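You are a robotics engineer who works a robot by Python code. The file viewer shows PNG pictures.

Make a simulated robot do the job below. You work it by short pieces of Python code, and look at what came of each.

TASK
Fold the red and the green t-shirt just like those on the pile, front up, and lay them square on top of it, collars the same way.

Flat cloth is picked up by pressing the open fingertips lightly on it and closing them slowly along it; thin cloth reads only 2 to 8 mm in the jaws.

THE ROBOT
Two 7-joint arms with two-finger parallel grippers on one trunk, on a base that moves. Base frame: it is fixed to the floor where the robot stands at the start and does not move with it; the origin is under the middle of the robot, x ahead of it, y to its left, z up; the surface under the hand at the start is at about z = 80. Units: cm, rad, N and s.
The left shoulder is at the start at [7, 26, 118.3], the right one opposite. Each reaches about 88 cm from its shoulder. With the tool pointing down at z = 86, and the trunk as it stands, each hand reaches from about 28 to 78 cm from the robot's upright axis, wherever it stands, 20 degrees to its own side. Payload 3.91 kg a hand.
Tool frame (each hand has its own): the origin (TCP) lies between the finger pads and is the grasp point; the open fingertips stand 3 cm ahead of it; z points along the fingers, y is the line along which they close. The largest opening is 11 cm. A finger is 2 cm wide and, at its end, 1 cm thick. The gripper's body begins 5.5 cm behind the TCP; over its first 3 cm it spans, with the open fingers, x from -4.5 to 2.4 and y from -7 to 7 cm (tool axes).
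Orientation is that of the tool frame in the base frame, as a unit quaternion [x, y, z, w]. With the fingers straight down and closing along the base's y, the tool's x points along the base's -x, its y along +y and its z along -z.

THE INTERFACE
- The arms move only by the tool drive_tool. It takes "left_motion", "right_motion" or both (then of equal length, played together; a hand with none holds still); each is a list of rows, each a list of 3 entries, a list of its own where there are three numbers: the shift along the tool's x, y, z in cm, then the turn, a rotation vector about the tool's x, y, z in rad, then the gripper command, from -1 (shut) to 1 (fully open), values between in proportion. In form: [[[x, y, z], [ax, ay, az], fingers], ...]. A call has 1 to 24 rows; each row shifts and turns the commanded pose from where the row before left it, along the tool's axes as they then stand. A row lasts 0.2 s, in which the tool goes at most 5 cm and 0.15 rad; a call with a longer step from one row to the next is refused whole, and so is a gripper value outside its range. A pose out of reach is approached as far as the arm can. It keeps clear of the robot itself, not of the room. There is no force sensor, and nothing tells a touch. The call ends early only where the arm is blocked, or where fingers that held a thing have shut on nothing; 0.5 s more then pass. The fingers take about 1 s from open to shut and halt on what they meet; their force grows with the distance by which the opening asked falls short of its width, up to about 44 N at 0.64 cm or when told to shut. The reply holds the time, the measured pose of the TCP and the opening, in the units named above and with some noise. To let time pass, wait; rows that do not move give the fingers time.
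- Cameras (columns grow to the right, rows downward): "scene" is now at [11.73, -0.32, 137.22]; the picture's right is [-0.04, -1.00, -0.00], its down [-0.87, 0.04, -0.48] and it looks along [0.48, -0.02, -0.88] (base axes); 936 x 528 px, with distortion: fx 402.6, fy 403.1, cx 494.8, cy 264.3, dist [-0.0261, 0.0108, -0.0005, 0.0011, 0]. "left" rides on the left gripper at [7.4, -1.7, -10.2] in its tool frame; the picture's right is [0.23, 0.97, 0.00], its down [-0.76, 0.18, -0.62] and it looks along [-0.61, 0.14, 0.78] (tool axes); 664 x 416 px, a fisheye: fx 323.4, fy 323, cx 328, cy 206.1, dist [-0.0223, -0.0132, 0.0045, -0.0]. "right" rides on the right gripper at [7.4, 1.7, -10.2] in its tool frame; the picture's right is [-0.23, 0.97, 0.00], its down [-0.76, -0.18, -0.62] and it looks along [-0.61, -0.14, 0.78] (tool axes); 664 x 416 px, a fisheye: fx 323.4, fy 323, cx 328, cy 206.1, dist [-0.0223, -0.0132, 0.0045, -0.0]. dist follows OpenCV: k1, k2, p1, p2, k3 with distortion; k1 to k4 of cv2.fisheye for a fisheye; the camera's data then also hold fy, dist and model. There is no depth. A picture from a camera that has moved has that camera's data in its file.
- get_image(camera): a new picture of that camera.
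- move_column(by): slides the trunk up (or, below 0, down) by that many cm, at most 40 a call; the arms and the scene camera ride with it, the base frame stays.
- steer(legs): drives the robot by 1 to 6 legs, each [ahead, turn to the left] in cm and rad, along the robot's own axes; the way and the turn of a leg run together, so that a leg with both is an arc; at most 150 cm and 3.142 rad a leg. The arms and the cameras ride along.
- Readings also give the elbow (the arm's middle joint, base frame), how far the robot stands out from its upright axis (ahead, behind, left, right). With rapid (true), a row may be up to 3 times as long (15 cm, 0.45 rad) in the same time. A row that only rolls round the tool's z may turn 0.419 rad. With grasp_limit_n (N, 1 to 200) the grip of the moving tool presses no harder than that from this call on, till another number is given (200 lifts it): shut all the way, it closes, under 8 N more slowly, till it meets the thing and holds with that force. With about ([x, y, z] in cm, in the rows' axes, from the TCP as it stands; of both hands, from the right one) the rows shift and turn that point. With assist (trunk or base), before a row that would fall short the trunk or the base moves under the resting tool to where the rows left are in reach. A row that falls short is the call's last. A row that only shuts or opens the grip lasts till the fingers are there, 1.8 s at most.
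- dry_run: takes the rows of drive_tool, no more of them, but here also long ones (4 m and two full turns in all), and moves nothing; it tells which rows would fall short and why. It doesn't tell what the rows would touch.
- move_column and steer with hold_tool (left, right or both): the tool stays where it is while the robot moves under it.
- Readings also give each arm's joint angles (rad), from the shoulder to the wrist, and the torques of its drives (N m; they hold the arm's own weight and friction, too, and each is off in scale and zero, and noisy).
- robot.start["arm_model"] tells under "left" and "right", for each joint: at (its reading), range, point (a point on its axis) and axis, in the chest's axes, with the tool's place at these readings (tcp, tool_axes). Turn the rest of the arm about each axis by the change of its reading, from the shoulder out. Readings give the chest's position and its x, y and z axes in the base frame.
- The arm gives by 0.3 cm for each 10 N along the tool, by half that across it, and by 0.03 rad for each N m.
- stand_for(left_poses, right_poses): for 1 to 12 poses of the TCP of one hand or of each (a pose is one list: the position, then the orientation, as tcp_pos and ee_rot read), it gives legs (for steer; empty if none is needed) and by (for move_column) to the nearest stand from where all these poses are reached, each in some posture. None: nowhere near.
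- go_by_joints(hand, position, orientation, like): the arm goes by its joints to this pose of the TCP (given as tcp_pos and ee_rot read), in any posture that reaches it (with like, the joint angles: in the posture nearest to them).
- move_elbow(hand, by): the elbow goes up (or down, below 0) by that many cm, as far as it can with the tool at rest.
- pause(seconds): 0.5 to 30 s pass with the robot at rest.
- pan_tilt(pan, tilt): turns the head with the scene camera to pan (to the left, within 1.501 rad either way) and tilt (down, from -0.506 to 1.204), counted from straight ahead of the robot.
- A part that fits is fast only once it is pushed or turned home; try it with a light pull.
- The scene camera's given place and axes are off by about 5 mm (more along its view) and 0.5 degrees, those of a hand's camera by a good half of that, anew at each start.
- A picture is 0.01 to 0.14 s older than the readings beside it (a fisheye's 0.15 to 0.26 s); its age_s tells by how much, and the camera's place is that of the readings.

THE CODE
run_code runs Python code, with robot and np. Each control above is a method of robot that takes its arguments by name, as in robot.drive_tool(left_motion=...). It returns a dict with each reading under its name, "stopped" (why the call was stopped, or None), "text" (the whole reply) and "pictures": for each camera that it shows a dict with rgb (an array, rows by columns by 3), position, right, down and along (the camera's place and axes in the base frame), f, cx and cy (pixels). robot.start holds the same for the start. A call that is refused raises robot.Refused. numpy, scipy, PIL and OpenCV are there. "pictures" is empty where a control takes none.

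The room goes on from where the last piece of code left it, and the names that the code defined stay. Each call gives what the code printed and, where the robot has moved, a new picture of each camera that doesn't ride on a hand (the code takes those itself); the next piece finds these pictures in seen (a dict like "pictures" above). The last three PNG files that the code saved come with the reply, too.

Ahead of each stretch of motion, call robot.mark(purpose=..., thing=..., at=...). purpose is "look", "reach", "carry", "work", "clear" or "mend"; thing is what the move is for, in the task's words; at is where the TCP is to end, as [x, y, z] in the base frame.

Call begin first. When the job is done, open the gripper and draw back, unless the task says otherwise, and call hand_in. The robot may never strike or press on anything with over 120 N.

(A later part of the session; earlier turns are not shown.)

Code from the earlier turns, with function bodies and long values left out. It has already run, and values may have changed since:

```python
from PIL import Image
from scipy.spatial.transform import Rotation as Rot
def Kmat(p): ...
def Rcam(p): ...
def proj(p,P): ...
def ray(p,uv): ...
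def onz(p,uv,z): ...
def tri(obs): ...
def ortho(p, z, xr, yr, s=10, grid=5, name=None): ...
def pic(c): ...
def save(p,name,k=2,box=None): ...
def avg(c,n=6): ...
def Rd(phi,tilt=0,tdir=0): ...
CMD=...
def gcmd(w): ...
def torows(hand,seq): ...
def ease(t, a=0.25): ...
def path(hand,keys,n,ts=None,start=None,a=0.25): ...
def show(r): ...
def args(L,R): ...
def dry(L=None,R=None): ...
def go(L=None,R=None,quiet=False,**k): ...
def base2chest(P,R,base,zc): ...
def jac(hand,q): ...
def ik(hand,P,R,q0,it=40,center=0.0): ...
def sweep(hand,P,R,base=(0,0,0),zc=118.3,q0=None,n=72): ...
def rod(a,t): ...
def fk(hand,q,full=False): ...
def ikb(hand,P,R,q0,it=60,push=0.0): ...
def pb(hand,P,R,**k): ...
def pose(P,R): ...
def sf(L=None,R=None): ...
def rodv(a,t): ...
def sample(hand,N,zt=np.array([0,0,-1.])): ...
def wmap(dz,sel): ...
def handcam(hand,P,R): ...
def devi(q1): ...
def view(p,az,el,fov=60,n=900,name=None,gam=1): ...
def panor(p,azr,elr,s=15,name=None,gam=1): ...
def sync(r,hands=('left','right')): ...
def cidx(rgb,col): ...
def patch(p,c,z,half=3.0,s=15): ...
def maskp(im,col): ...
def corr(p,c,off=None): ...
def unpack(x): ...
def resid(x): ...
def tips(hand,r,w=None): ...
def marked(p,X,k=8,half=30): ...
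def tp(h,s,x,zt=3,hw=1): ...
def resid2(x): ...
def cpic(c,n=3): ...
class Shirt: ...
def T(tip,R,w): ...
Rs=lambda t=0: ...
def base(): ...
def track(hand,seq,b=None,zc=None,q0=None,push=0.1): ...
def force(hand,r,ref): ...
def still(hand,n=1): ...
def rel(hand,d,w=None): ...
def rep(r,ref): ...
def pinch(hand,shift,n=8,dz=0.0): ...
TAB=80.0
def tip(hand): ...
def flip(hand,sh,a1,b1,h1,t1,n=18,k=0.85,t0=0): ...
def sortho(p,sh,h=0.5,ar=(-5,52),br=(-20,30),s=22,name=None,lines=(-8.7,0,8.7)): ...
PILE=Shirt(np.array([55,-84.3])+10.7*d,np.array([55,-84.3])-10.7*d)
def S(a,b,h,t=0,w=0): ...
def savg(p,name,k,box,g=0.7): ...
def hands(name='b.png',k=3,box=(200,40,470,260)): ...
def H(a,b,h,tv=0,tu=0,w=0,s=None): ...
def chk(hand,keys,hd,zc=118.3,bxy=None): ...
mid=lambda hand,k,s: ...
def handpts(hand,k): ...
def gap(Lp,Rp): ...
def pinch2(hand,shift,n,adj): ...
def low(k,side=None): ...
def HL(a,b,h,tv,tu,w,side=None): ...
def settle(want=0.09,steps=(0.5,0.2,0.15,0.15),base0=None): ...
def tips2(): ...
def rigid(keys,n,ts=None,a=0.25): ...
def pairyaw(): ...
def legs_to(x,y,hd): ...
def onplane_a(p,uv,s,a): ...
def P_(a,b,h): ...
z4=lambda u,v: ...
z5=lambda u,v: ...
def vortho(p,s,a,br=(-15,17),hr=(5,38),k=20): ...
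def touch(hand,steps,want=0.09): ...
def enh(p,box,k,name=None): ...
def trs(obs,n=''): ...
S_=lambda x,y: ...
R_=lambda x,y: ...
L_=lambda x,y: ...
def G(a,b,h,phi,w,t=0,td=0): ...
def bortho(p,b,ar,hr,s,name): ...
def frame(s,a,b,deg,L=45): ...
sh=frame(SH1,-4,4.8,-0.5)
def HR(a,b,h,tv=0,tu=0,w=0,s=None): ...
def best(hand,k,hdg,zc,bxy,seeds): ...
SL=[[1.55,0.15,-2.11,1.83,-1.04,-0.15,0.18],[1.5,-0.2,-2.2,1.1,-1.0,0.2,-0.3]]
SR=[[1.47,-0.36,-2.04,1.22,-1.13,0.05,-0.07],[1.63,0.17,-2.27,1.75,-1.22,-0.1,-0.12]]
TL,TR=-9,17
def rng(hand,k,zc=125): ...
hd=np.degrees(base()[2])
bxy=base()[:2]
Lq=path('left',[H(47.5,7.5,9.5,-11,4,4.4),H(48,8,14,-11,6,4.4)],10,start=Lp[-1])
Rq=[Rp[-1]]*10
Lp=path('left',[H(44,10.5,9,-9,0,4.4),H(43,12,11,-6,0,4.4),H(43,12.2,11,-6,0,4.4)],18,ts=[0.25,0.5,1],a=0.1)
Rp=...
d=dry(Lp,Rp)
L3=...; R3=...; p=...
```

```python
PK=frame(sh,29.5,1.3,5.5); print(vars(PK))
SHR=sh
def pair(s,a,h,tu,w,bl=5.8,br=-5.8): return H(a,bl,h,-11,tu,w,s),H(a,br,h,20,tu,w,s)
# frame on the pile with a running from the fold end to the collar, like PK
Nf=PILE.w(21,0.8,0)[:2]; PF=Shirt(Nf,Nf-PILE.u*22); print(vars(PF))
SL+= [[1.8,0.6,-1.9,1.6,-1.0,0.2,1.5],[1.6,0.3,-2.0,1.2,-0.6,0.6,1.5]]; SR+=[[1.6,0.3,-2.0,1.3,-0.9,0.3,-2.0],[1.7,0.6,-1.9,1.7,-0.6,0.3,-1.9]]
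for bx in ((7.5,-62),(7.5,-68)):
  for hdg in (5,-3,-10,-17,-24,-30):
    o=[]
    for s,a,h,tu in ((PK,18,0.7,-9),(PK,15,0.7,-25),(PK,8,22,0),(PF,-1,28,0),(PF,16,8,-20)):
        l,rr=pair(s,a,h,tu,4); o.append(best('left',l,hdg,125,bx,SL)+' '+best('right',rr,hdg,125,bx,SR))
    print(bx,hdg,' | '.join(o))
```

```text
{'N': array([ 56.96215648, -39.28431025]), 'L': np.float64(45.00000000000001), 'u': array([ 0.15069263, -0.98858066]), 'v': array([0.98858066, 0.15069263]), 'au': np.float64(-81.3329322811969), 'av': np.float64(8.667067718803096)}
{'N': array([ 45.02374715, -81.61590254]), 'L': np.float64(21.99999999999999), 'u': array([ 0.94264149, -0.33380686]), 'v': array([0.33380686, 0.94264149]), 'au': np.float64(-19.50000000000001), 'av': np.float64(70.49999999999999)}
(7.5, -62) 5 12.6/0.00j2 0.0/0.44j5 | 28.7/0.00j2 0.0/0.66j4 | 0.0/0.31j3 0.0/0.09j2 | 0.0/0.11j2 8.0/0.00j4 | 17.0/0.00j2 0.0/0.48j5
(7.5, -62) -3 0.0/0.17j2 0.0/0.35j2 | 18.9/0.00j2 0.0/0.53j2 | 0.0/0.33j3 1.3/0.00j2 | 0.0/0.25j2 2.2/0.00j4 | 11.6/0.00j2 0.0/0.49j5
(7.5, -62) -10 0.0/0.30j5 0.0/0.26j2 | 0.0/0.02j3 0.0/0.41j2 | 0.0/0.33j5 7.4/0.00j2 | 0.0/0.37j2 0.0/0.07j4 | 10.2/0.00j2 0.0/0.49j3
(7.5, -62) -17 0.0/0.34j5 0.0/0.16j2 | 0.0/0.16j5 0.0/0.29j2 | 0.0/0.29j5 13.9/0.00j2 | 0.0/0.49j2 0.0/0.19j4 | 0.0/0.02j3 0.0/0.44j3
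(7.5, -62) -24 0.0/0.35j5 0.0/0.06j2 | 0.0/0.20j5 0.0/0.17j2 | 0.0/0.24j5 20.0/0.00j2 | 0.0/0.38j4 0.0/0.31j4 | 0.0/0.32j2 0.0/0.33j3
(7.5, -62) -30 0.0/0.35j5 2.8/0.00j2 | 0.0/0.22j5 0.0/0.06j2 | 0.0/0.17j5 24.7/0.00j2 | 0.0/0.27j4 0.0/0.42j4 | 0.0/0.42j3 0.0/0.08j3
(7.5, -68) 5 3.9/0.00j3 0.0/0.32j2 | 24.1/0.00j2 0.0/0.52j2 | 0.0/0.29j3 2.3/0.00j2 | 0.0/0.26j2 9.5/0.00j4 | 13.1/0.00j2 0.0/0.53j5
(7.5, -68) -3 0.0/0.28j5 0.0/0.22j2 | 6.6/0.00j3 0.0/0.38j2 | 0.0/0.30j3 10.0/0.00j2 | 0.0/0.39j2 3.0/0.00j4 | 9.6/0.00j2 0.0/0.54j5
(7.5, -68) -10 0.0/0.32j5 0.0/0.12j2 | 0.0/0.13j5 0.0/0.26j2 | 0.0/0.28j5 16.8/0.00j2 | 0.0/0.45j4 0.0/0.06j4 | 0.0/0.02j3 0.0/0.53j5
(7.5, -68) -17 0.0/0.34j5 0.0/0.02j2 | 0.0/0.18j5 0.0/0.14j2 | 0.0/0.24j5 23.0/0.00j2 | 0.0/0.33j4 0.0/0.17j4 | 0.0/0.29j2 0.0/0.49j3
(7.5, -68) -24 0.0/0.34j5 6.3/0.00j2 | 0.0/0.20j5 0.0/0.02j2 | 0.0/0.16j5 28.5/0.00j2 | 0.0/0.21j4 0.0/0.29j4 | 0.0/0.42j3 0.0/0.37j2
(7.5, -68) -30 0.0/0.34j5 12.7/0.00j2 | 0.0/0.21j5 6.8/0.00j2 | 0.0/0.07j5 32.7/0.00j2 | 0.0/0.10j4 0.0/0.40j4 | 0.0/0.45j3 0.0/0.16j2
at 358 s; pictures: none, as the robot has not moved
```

```python
def carried(k,bfrom,bto):
    "pose k, reached at stand bfrom, as it is when the robot stands at bto"
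    Q=Rot.from_euler('z',bto[2]-bfrom[2]); return (np.r_[bto[:2],0]+Q.apply(k[0]-np.r_[bfrom[:2],0]),Q*k[1],k[2])
B1=(8.2,-64,np.radians(-12))
l,rr=pair(PK,22,14,-9,6.5,6.5,-6.5)
Lp=path('left',[carried(l,B1,base())],12); Rp=path('right',[carried(rr,B1,base())],12)
print(gap(Lp,Rp),Lp[-1][0],Rp[-1][0]); d=dry(Lp,Rp); legs=legs_to(*B1); print(legs)
robot.mark(purpose='reach',thing='red t-shirt',at=list(map(float,l[0])))
if 'every row' in d['text']:
    r=go(Lp,Rp)
    r=robot.steer(legs=legs); sync(r); show(r); hd=np.degrees(base()[2]); bxy=base()[:2]
    p=cpic('scene',3); sortho(p,PK,1.8,(-5,30),(-14,14),24,'a.png')
    L3=cpic('left',3);R3=cpic('right',3)
    Image.fromarray(np.hstack([L3['rgb'],R3['rgb']])).resize((1992,624),Image.BICUBIC).save('b.png')
    Image.fromarray(np.hstack([sortho(L3,PK,1.5,(-3,27),(-12,12),24),sortho(R3,PK,1.5,(-3,27),(-12,12),24)])).save('c.png')
```

```text
6.1 [ 62.48618054 -44.56549477  96.90862517] [ 48.11227839 -42.01458139  96.78437034]
left_motion max step 1.15 0.032
right_motion max step 1.7 0.029
every row is in reach
[[0, -0.953317957904468], [35.079248851707185, 0], [0, 1.2788784476651485]]
left [62.5, -44.58, 96.91] err [ 0.01 -0.01  0.  ] [-0.002 -0.003  0.002] w 6.4 q [1.784, 0.099, -2.189, 1.206, -1.271, 0.576, -0.145] tau [31.26, 1.09, 7.77, -2.05, -0.41, 0.42, -0.22] elb [57.4, -28.2, 131.3]
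right [48.08, -42.09, 96.85] err [-0.03 -0.08  0.07] [-0.001  0.001 -0.002] w 6.47 q [1.738, -0.166, -1.881, 1.829, -1.07, -0.281, 0.068] tau [19.1, 2.27, 6.98, -0.04, 0.3, -0.04, 0.15] elb [34.1, -65.7, 130.3]
t 360.9 stopped None base [5.23, -29.23, -0.535] chest [5.31, -29.04, 125.02] out [68.0, 28.0, 35.0, 33.0]
left [67.42, -62.81, 96.87] err [0. 0. 0.] [0. 0. 0.] w 6.4 q [1.782, 0.096, -2.19, 1.201, -1.274, 0.581, -0.15] tau [31.02, 1.68, 8.3, -1.8, -0.46, 0.31, -0.11] elb [57.6, -48.9, 131.2]
right [52.94, -64.76, 96.84] err [0. 0. 0.] [0. 0. 0.] w 6.47 q [1.738, -0.166, -1.88, 1.827, -1.072, -0.279, 0.066] tau [18.99, 2.59, 6.82, 0.04, 0.28, -0.08, 0.2] elb [46.9, -91.49, 130.2]
t 369.2 stopped None base [8.25, -65.73, -0.22] chest [8.27, -65.44, 125.02] out [68.0, 28.0, 35.0, 32.0]
at 369 s; pictures: scene, a.png, b.png, c.png
```

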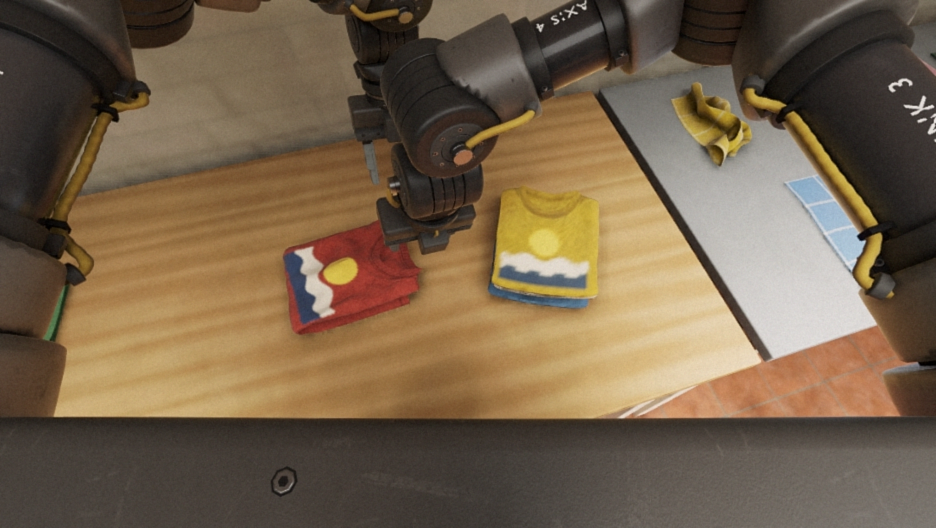

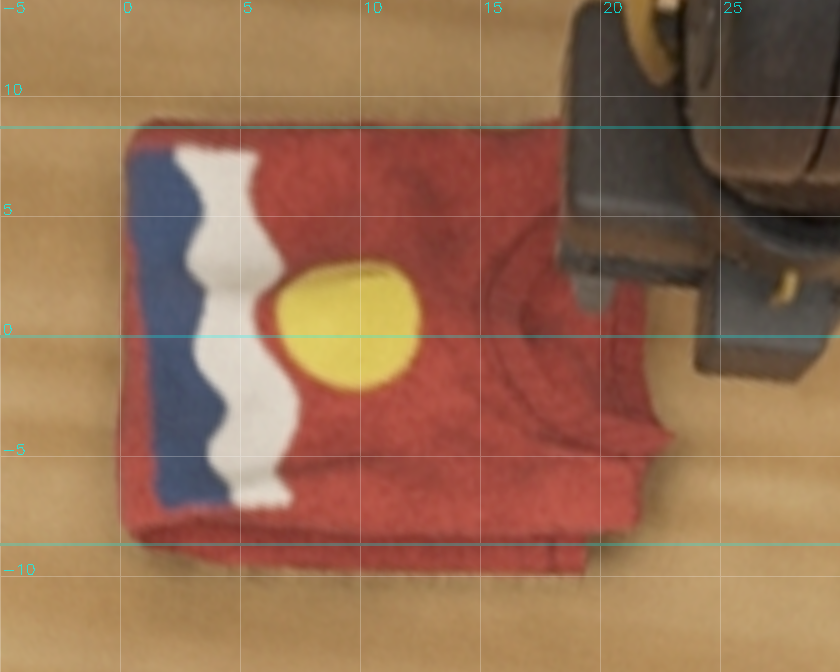

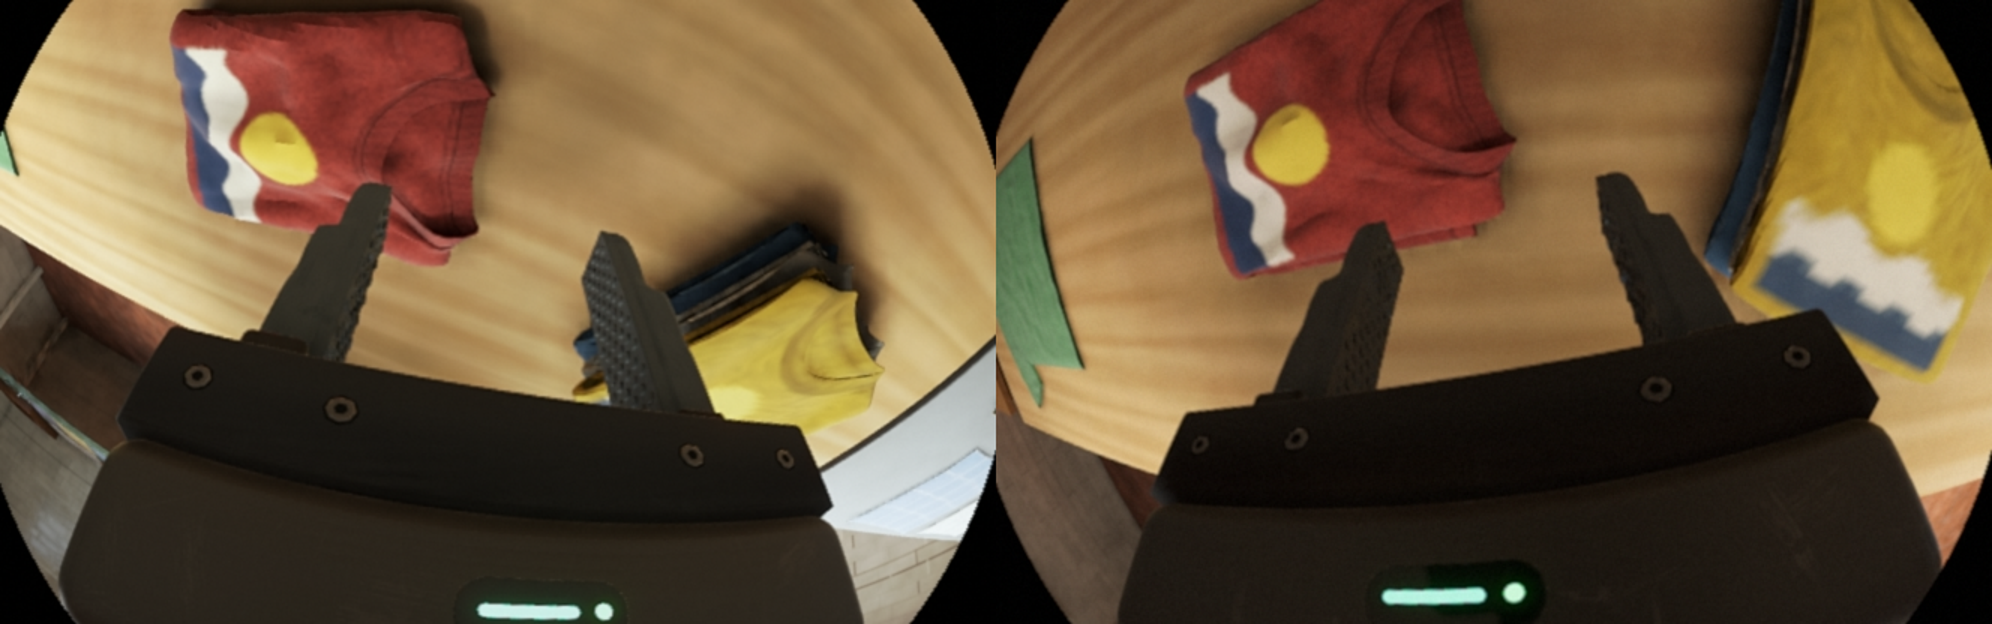

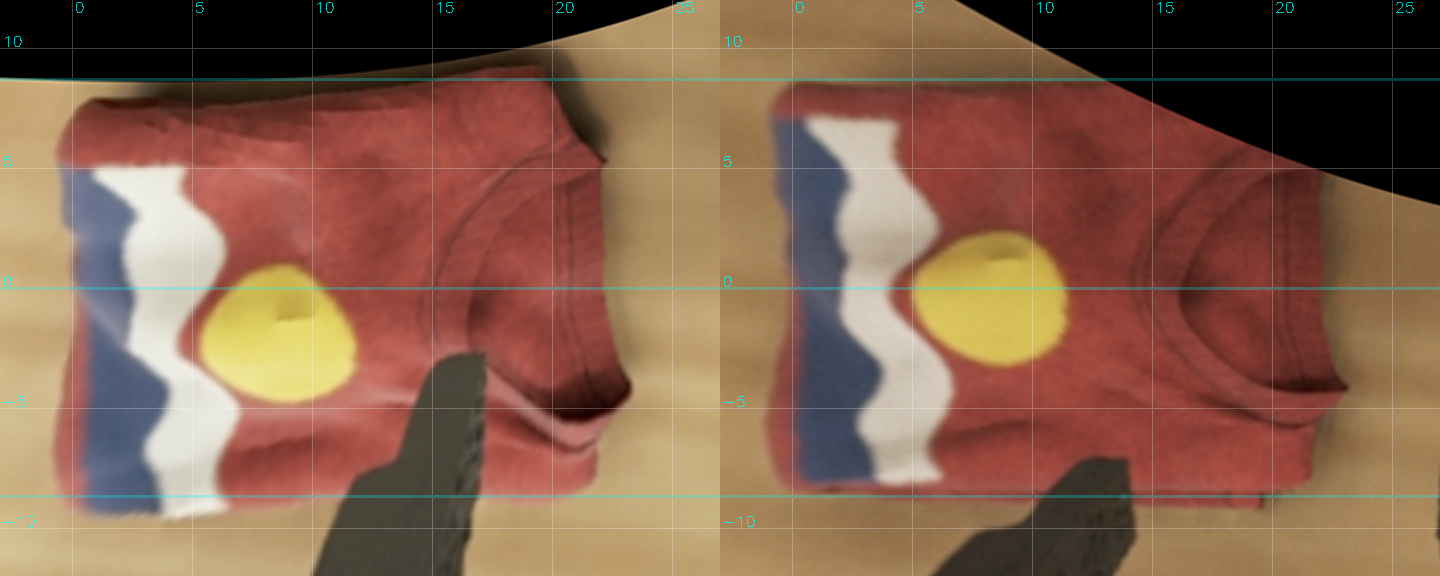

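```python
sh=PK; u3=np.r_[sh.u,0]; v3=np.r_[sh.v,0]; TL,TR=-9,15
from scipy.optimize import brentq
def EK(a_in,b,h_in,h_out,tv,w,cap=24,wc=None):
    "edge grip: the finger toward the fold has its inner edge at a_in, height h_in; the other is at h_out"
    f=lambda th:(lambda k:low(k,-1)-low(k,1))(H(0,b,0,tv,-th,w))-(h_in-h_out)
    th=cap if f(cap)<0 else (brentq(f,-20,cap))
    k=H(0,b,0,tv,-th,w)
    return H(a_in+w/2*np.cos(np.radians(th)),b,h_in-low(k,-1),tv,-th,w if wc is None else wc)
Lp=path('left',[H(20.5,5.8,6,TL,-8,6.4),EK(16.5,5.6,1.45,0.6,TL,6.4)],13,ts=[0.55,1]); Rp=path('right',[H(20.2,-6.6,6,TR,-8,6.4),EK(16.0,-6.5,1.35,0.6,TR,6.4)],13,ts=[0.55,1])
print(gap(Lp,Rp)); d=dry(Lp,Rp)
robot.mark(purpose='reach',thing='red t-shirt',at=list(map(float,Lp[-1][0])))
if 'every row' in d['text']:
    r=go(Lp,Rp)
    r=settle(0.1,(0.2,0.15,0.15))
    print({h:(round(low(CMD[h],-1),2),round(low(CMD[h],1),2)) for h in ('left','right')})
    L3=cpic('left',2);R3=cpic('right',2); hands('b.png',2.5,(150,30,520,270))
```

```text
3.6
left_motion max step 1.76 0.008
right_motion max step 1.76 0.017
every row is in reach
left [65.99, -58.2, 84.15] err [ 0.01 -0.03 -0.01] [ 0.006 -0.003 -0.   ] w 6.4 q [1.569, 0.223, -2.203, 1.283, -1.1, 0.307, -0.108] tau [30.32, 0.67, 8.39, -0.43, -0.4, 0.13, -0.08] elb [58.7, -44.2, 123.0]
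right [52.78, -59.73, 84.15] err [ 0.08 -0.09  0.  ] [-0.001  0.004  0.   ] w 6.47 q [1.415, -0.335, -1.958, 1.419, -1.065, -0.33, -0.199] tau [18.89, -1.68, 6.31, 1.17, 0.23, 0.04, 0.19] elb [46.0, -85.2, 118.4]
t 372.3 stopped None base [8.25, -65.73, -0.22] chest [8.26, -65.47, 124.93] out [66.0, 28.0, 40.0, 33.0]
{'left': (np.float64(1.02), np.float64(-0.05)), 'right': (np.float64(1.06), np.float64(-0.04))}
{'left': (np.float64(0.87), np.float64(-0.01)), 'right': (np.float64(0.91), np.float64(0.01))}
{'left': (np.float64(0.72), np.float64(0.04)), 'right': (np.float64(0.76), np.float64(0.05))}
{'left': (np.float64(0.95), np.float64(0.1)), 'right': (np.float64(0.85), np.float64(0.1))}
at 374 s; pictures: scene, b.png
```

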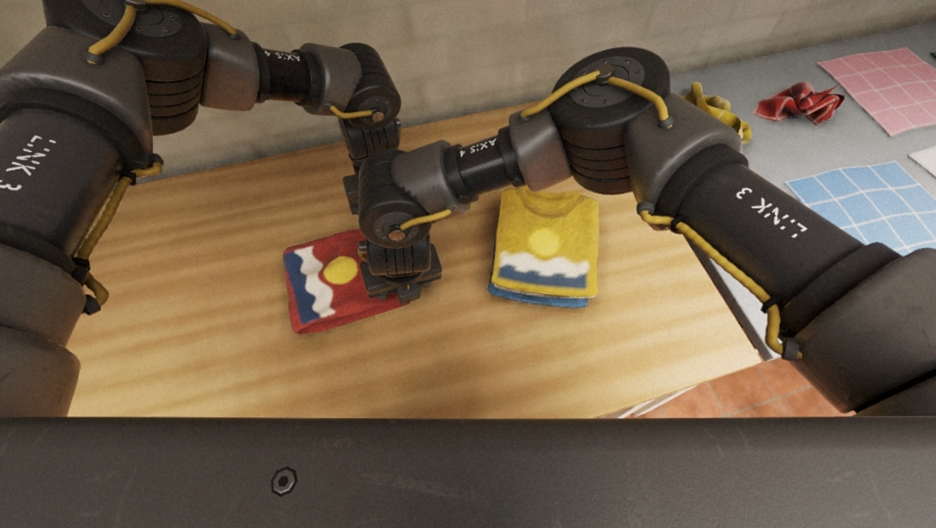

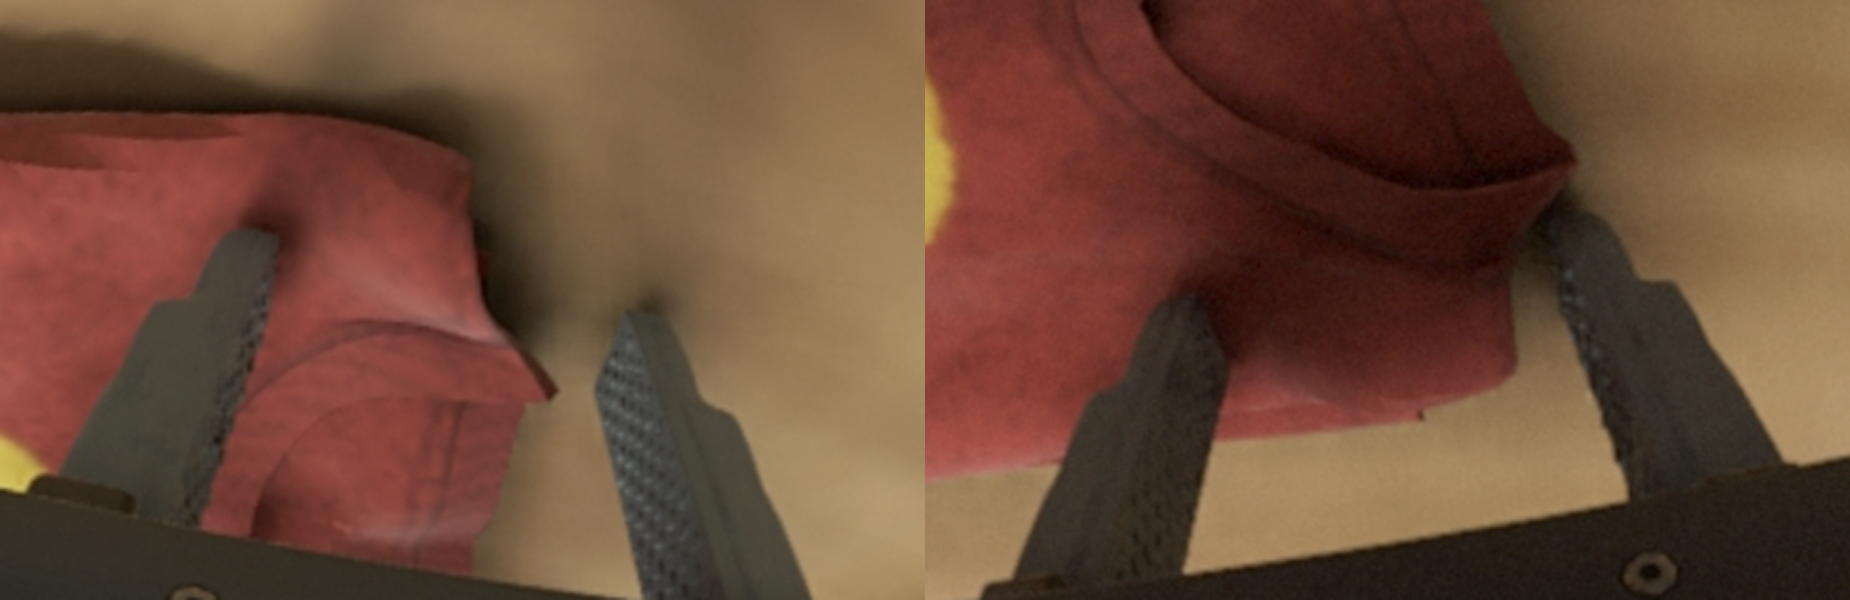

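```python
ws=np.r_[6.4,np.linspace(5.8,1.0,9)]
Lp=[EK(16.5,5.6,0.86,0.03,TL,w) for w in ws]+[EK(16.5,5.6,0.86,0.03,TL,1.0,wc=wc) for wc in (0.4,0,0)]
Rp=[EK(16.0,-6.5,0.78,0.03,TR,w) for w in ws]+[EK(16.0,-6.5,0.78,0.03,TR,1.0,wc=wc) for wc in (0.4,0,0)]
print(gap(Lp,Rp)); print(chk('left',Lp[::2],hd,125,bxy)); d=dry(Lp,Rp)
robot.mark(purpose='reach',thing='red t-shirt',at=list(map(float,Lp[-1][0])))
if 'every row' in d['text']:
    r=go(Lp,Rp)
    L3=cpic('left',2);R3=cpic('right',2); hands('b.png',2.5,(150,30,520,270))
```

```text
3.5
0.0/0.36j5 0.0/0.35j5 0.0/0.33j5 0.0/0.29j5 0.0/0.22j5 0.0/0.17j5 0.0/0.17j5
left_motion max step 0.27 0.073
right_motion max step 0.27 0.101
every row is in reach
left [65.66, -56.27, 83.64] err [-0.04  0.05  0.17] [ 0.008  0.003 -0.002] w 0.74 q [1.522, 0.002, -2.372, 1.018, -1.307, 0.457, -0.185] tau [27.75, -0.67, 6.71, -0.67, -0.1, 0.18, -0.15] elb [57.1, -52.0, 120.9]
right [52.38, -57.88, 83.62] err [-0.05 -0.07  0.2 ] [ 0.007 -0.007 -0.005] w 0.7 q [1.316, -0.155, -1.913, 1.518, -0.752, -0.363, -0.358] tau [17.33, -1.63, 5.22, 2.44, 0.17, 0.34, 0.17] elb [45.8, -91.7, 114.6]
t 377.6 stopped None base [8.25, -65.73, -0.22] chest [8.18, -65.49, 124.93] out [66.0, 28.0, 33.0, 32.0]
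at 378 s; pictures: scene, b.png
```

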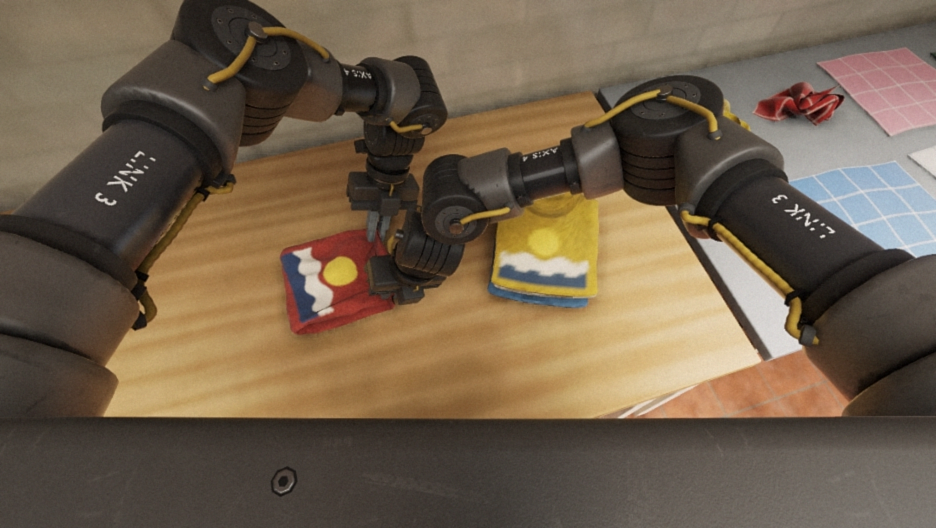

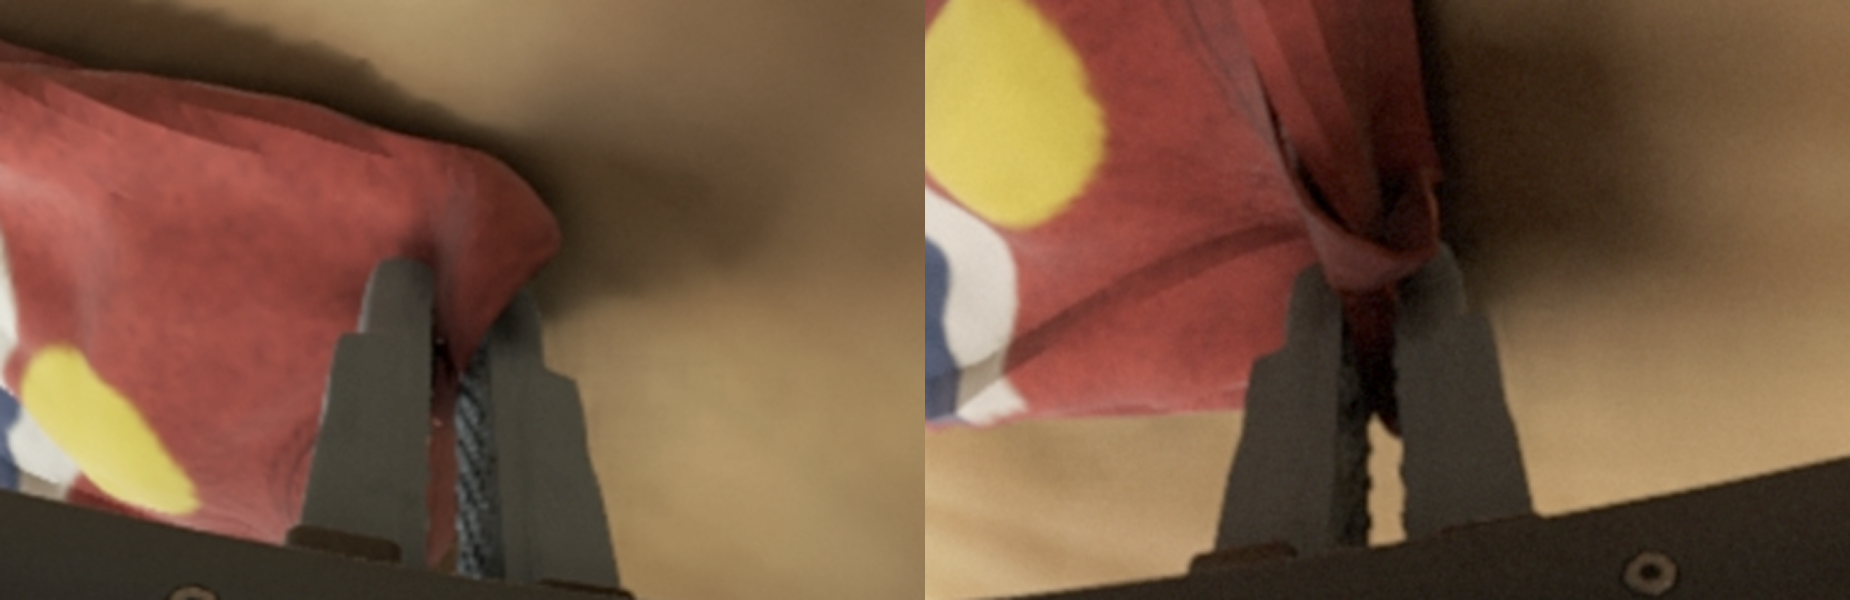

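```python
Lp,Rp=rigid([(sh.w(16.2,-0.45,4),0,0),(sh.w(14.2,-0.45,9),0,0)],8)
d=dry(Lp,Rp)
robot.mark(purpose='carry',thing='red t-shirt',at=list(map(float,Lp[-1][0])))
if 'every row' in d['text']:
    r=go(Lp,Rp)
    p=cpic('scene',3); savg(p,'a.png',5,(250,170,490,360),0.7)
    L3=cpic('left',3);R3=cpic('right',3)
    Image.fromarray(np.hstack([L3['rgb'],R3['rgb']])).resize((1992,624),Image.BICUBIC).save('b.png')
```

```text
left_motion max step 1.45 0.0
right_motion max step 1.45 0.0
every row is in reach
left [65.35, -53.89, 91.68] err [ 0.03 -0.04 -0.02] [-0.002  0.003 -0.005] w 0.7 q [1.721, 0.122, -2.334, 1.307, -1.332, 0.473, -0.103] tau [29.44, 0.27, 7.35, -1.51, -0.88, 0.31, -0.17] elb [58.1, -47.69, 128.6]
right [52.06, -55.37, 91.66] err [ 0.01 -0.03  0.01] [-0.002 -0.004 -0.006] w 0.67 q [1.452, -0.211, -1.787, 1.595, -0.922, -0.319, -0.18] tau [18.43, -0.8, 7.72, 1.7, 1.06, 0.11, 0.16] elb [46.9, -89.7, 120.0]
t 379.8 stopped None base [8.25, -65.73, -0.22] chest [8.25, -65.47, 124.98] out [65.0, 28.0, 36.0, 33.0]
at 380 s; pictures: scene, a.png, b.png
```

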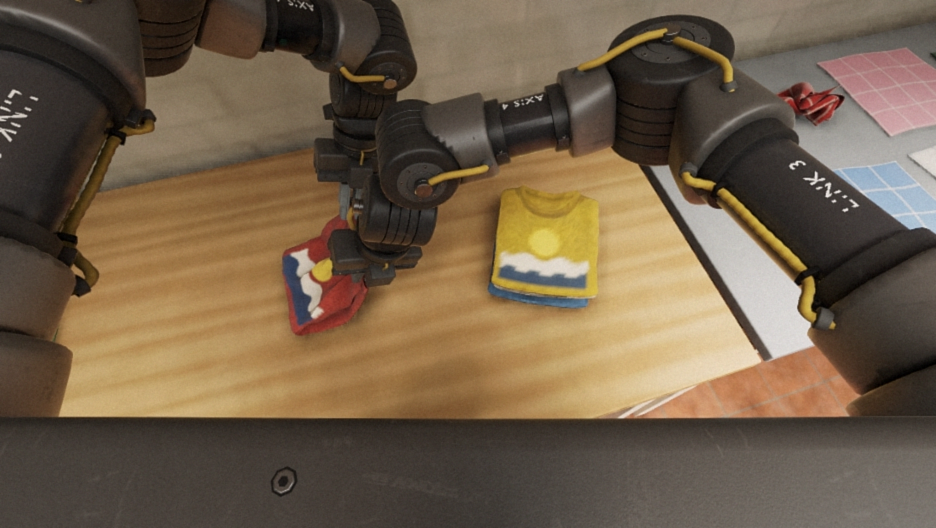

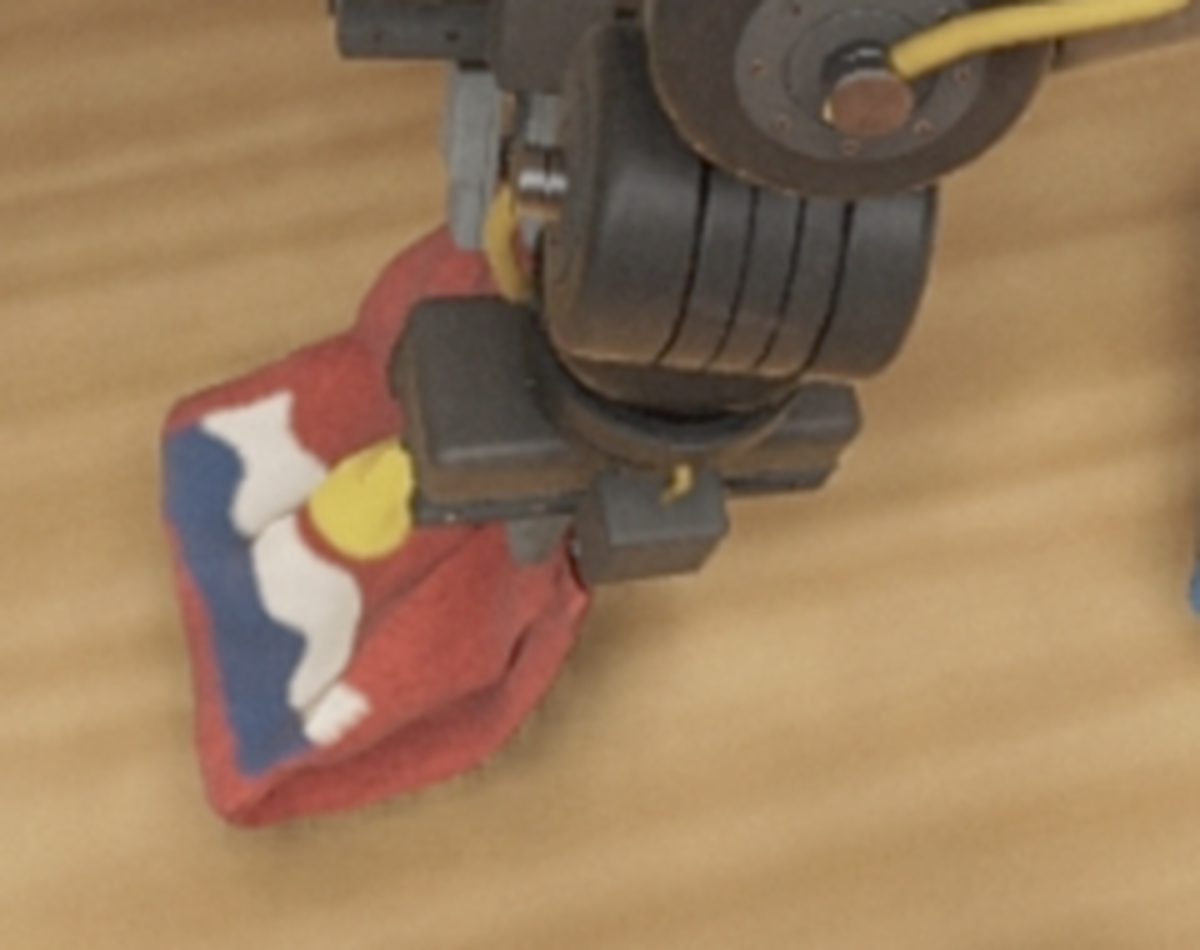

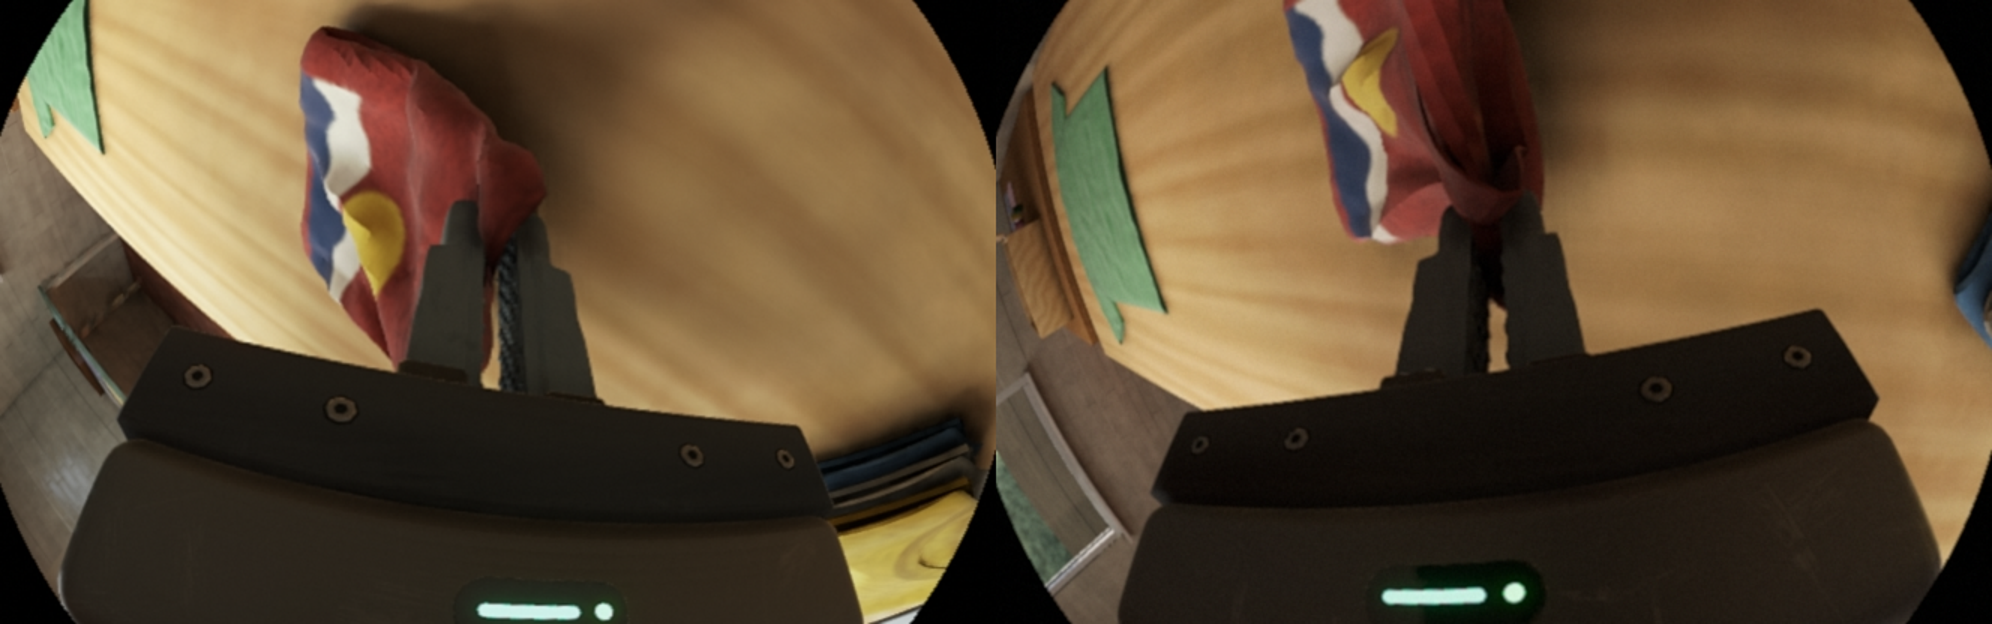

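```python
b_now=base(); b_to=(b_now[0],b_now[1],np.radians(-23))
Mt=carried((PF.w(-1.5,-0.45,27.5),Rot.identity(),0),b_to,b_now)[0]; yawt=PF.au-PK.au+np.degrees(b_now[2]-b_to[2]); print(Mt,yawt)
Lp,Rp=rigid([(PK.w(12,-1,17),2,0),(np.array([55,-58,104.]),22,0),(np.array([50,-67,107.2]),52,0),(Mt,yawt,0)],24,ts=[0.25,0.5,0.77,1],a=0.15)
print(chk('left',Lp[::2],hd,125,bxy)); print(chk('right',Rp[::2],hd,125,bxy)); d=dry(Lp,Rp)
```

```text
[ 45.78112471 -74.9227049  107.5       ] 72.22786078831878
0.0/0.18j3 0.0/0.18j3 0.0/0.17j3 0.0/0.16j3 0.0/0.16j3 0.0/0.17j3 0.0/0.21j3 0.0/0.28j3 0.0/0.38j3 0.0/0.47j3 0.0/0.55j5 0.0/0.58j4
0.0/0.20j2 0.0/0.17j2 0.0/0.15j2 0.0/0.15j2 0.0/0.23j2 0.0/0.35j2 0.0/0.46j2 0.0/0.56j2 0.0/0.57j4 0.0/0.56j4 0.0/0.56j4 0.0/0.55j4
left_motion max step 1.94 0.101
right_motion max step 2.63 0.101
every row is in reach
at 380 s; pictures: scene
```

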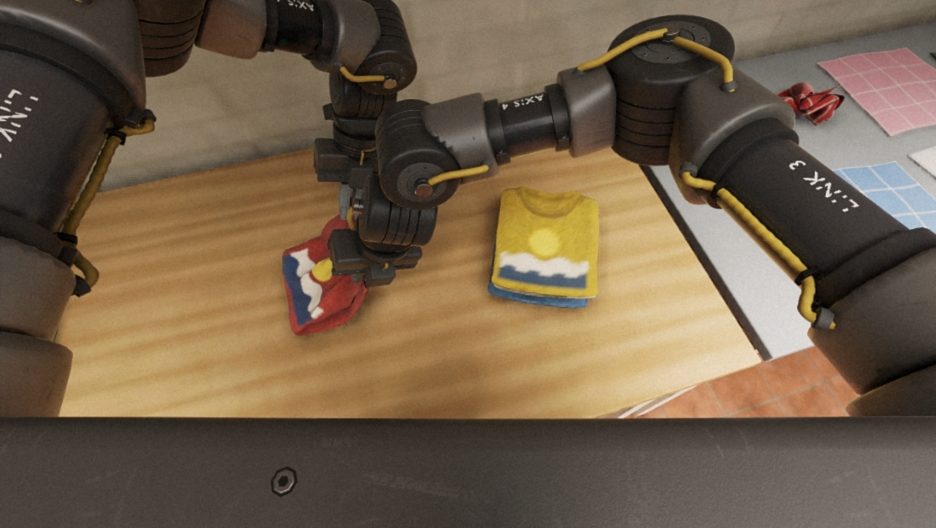

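```python
p=cpic('scene',4); a=sortho(p,PF,6.1,(-6,27),(-13,13),24); b=sortho(p,PF,1.0,(-6,27),(-13,13),24)
Image.fromarray(np.hstack([a,b])).save('c.png'); P_BEFORE=p
robot.mark(purpose='carry',thing='red t-shirt',at=list(map(float,PF.w(-1.5,0,30))))
r=go(Lp,Rp)
if not r['stopped']:
    r=robot.steer(legs=[[0,float(b_to[2]-base()[2])]]); sync(r); show(r); hd=np.degrees(base()[2]); bxy=base()[:2]
    sh=PF; u3=np.r_[sh.u,0]; v3=np.r_[sh.v,0]
    print([np.round(np.r_[sh.ab(t),t[2]-TAB],1) for t in tips2()])
    p=cpic('scene',3); savg(p,'a.png',3,(290,100,690,400),0.7)
    L3=cpic('left',3);R3=cpic('right',3)
    Image.fromarray(np.hstack([L3['rgb'],R3['rgb']])).resize((1992,624),Image.BICUBIC).save('b.png')
```

```text
left [48.29, -68.8, 110.21] err [ 0.04 -0.08  0.01] [ 0.001  0.002 -0.003] w 0.67 q [1.957, 0.293, -1.787, 1.918, -1.086, 0.696, 1.845] tau [25.41, 1.19, 10.73, -1.35, 0.15, 0.59, -0.04] elb [56.4, -41.5, 138.4]
right [45.56, -81.94, 110.08] err [-0.06 -0.13 -0.07] [-0.001 -0.002  0.   ] w 0.63 q [1.866, 0.387, -1.674, 1.937, -1.19, 0.674, -1.47] tau [20.4, 0.42, 6.99, -0.58, 0.6, 0.57, 0.16] elb [40.7, -111.2, 135.3]
t 385.2 stopped None base [8.25, -65.73, -0.22] chest [8.26, -65.49, 125.02] out [53.0, 28.0, 40.0, 44.0]
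left [47.06, -75.82, 110.15] err [0. 0. 0.] [0. 0. 0.] w 0.67 q [1.957, 0.291, -1.785, 1.92, -1.086, 0.695, 1.848] tau [24.74, 2.03, 10.69, -0.83, 0.25, 0.51, -0.11] elb [59.9, -50.5, 138.4]
right [42.08, -88.24, 110.11] err [0. 0. 0.] [0. 0. 0.] w 0.63 q [1.866, 0.386, -1.674, 1.936, -1.19, 0.674, -1.47] tau [19.79, 0.65, 6.84, -0.95, 0.48, 0.64, 0.16] elb [32.0, -116.29, 135.3]
t 387.0 stopped None base [8.1, -65.9, -0.402] chest [8.31, -65.41, 125.02] out [53.0, 28.0, 40.0, 43.0]
[array([-1.2,  5.7, 27.4]), array([-1.7, -6.5, 27.5])]
at 387 s; pictures: scene, c.png, a.png, b.png
```

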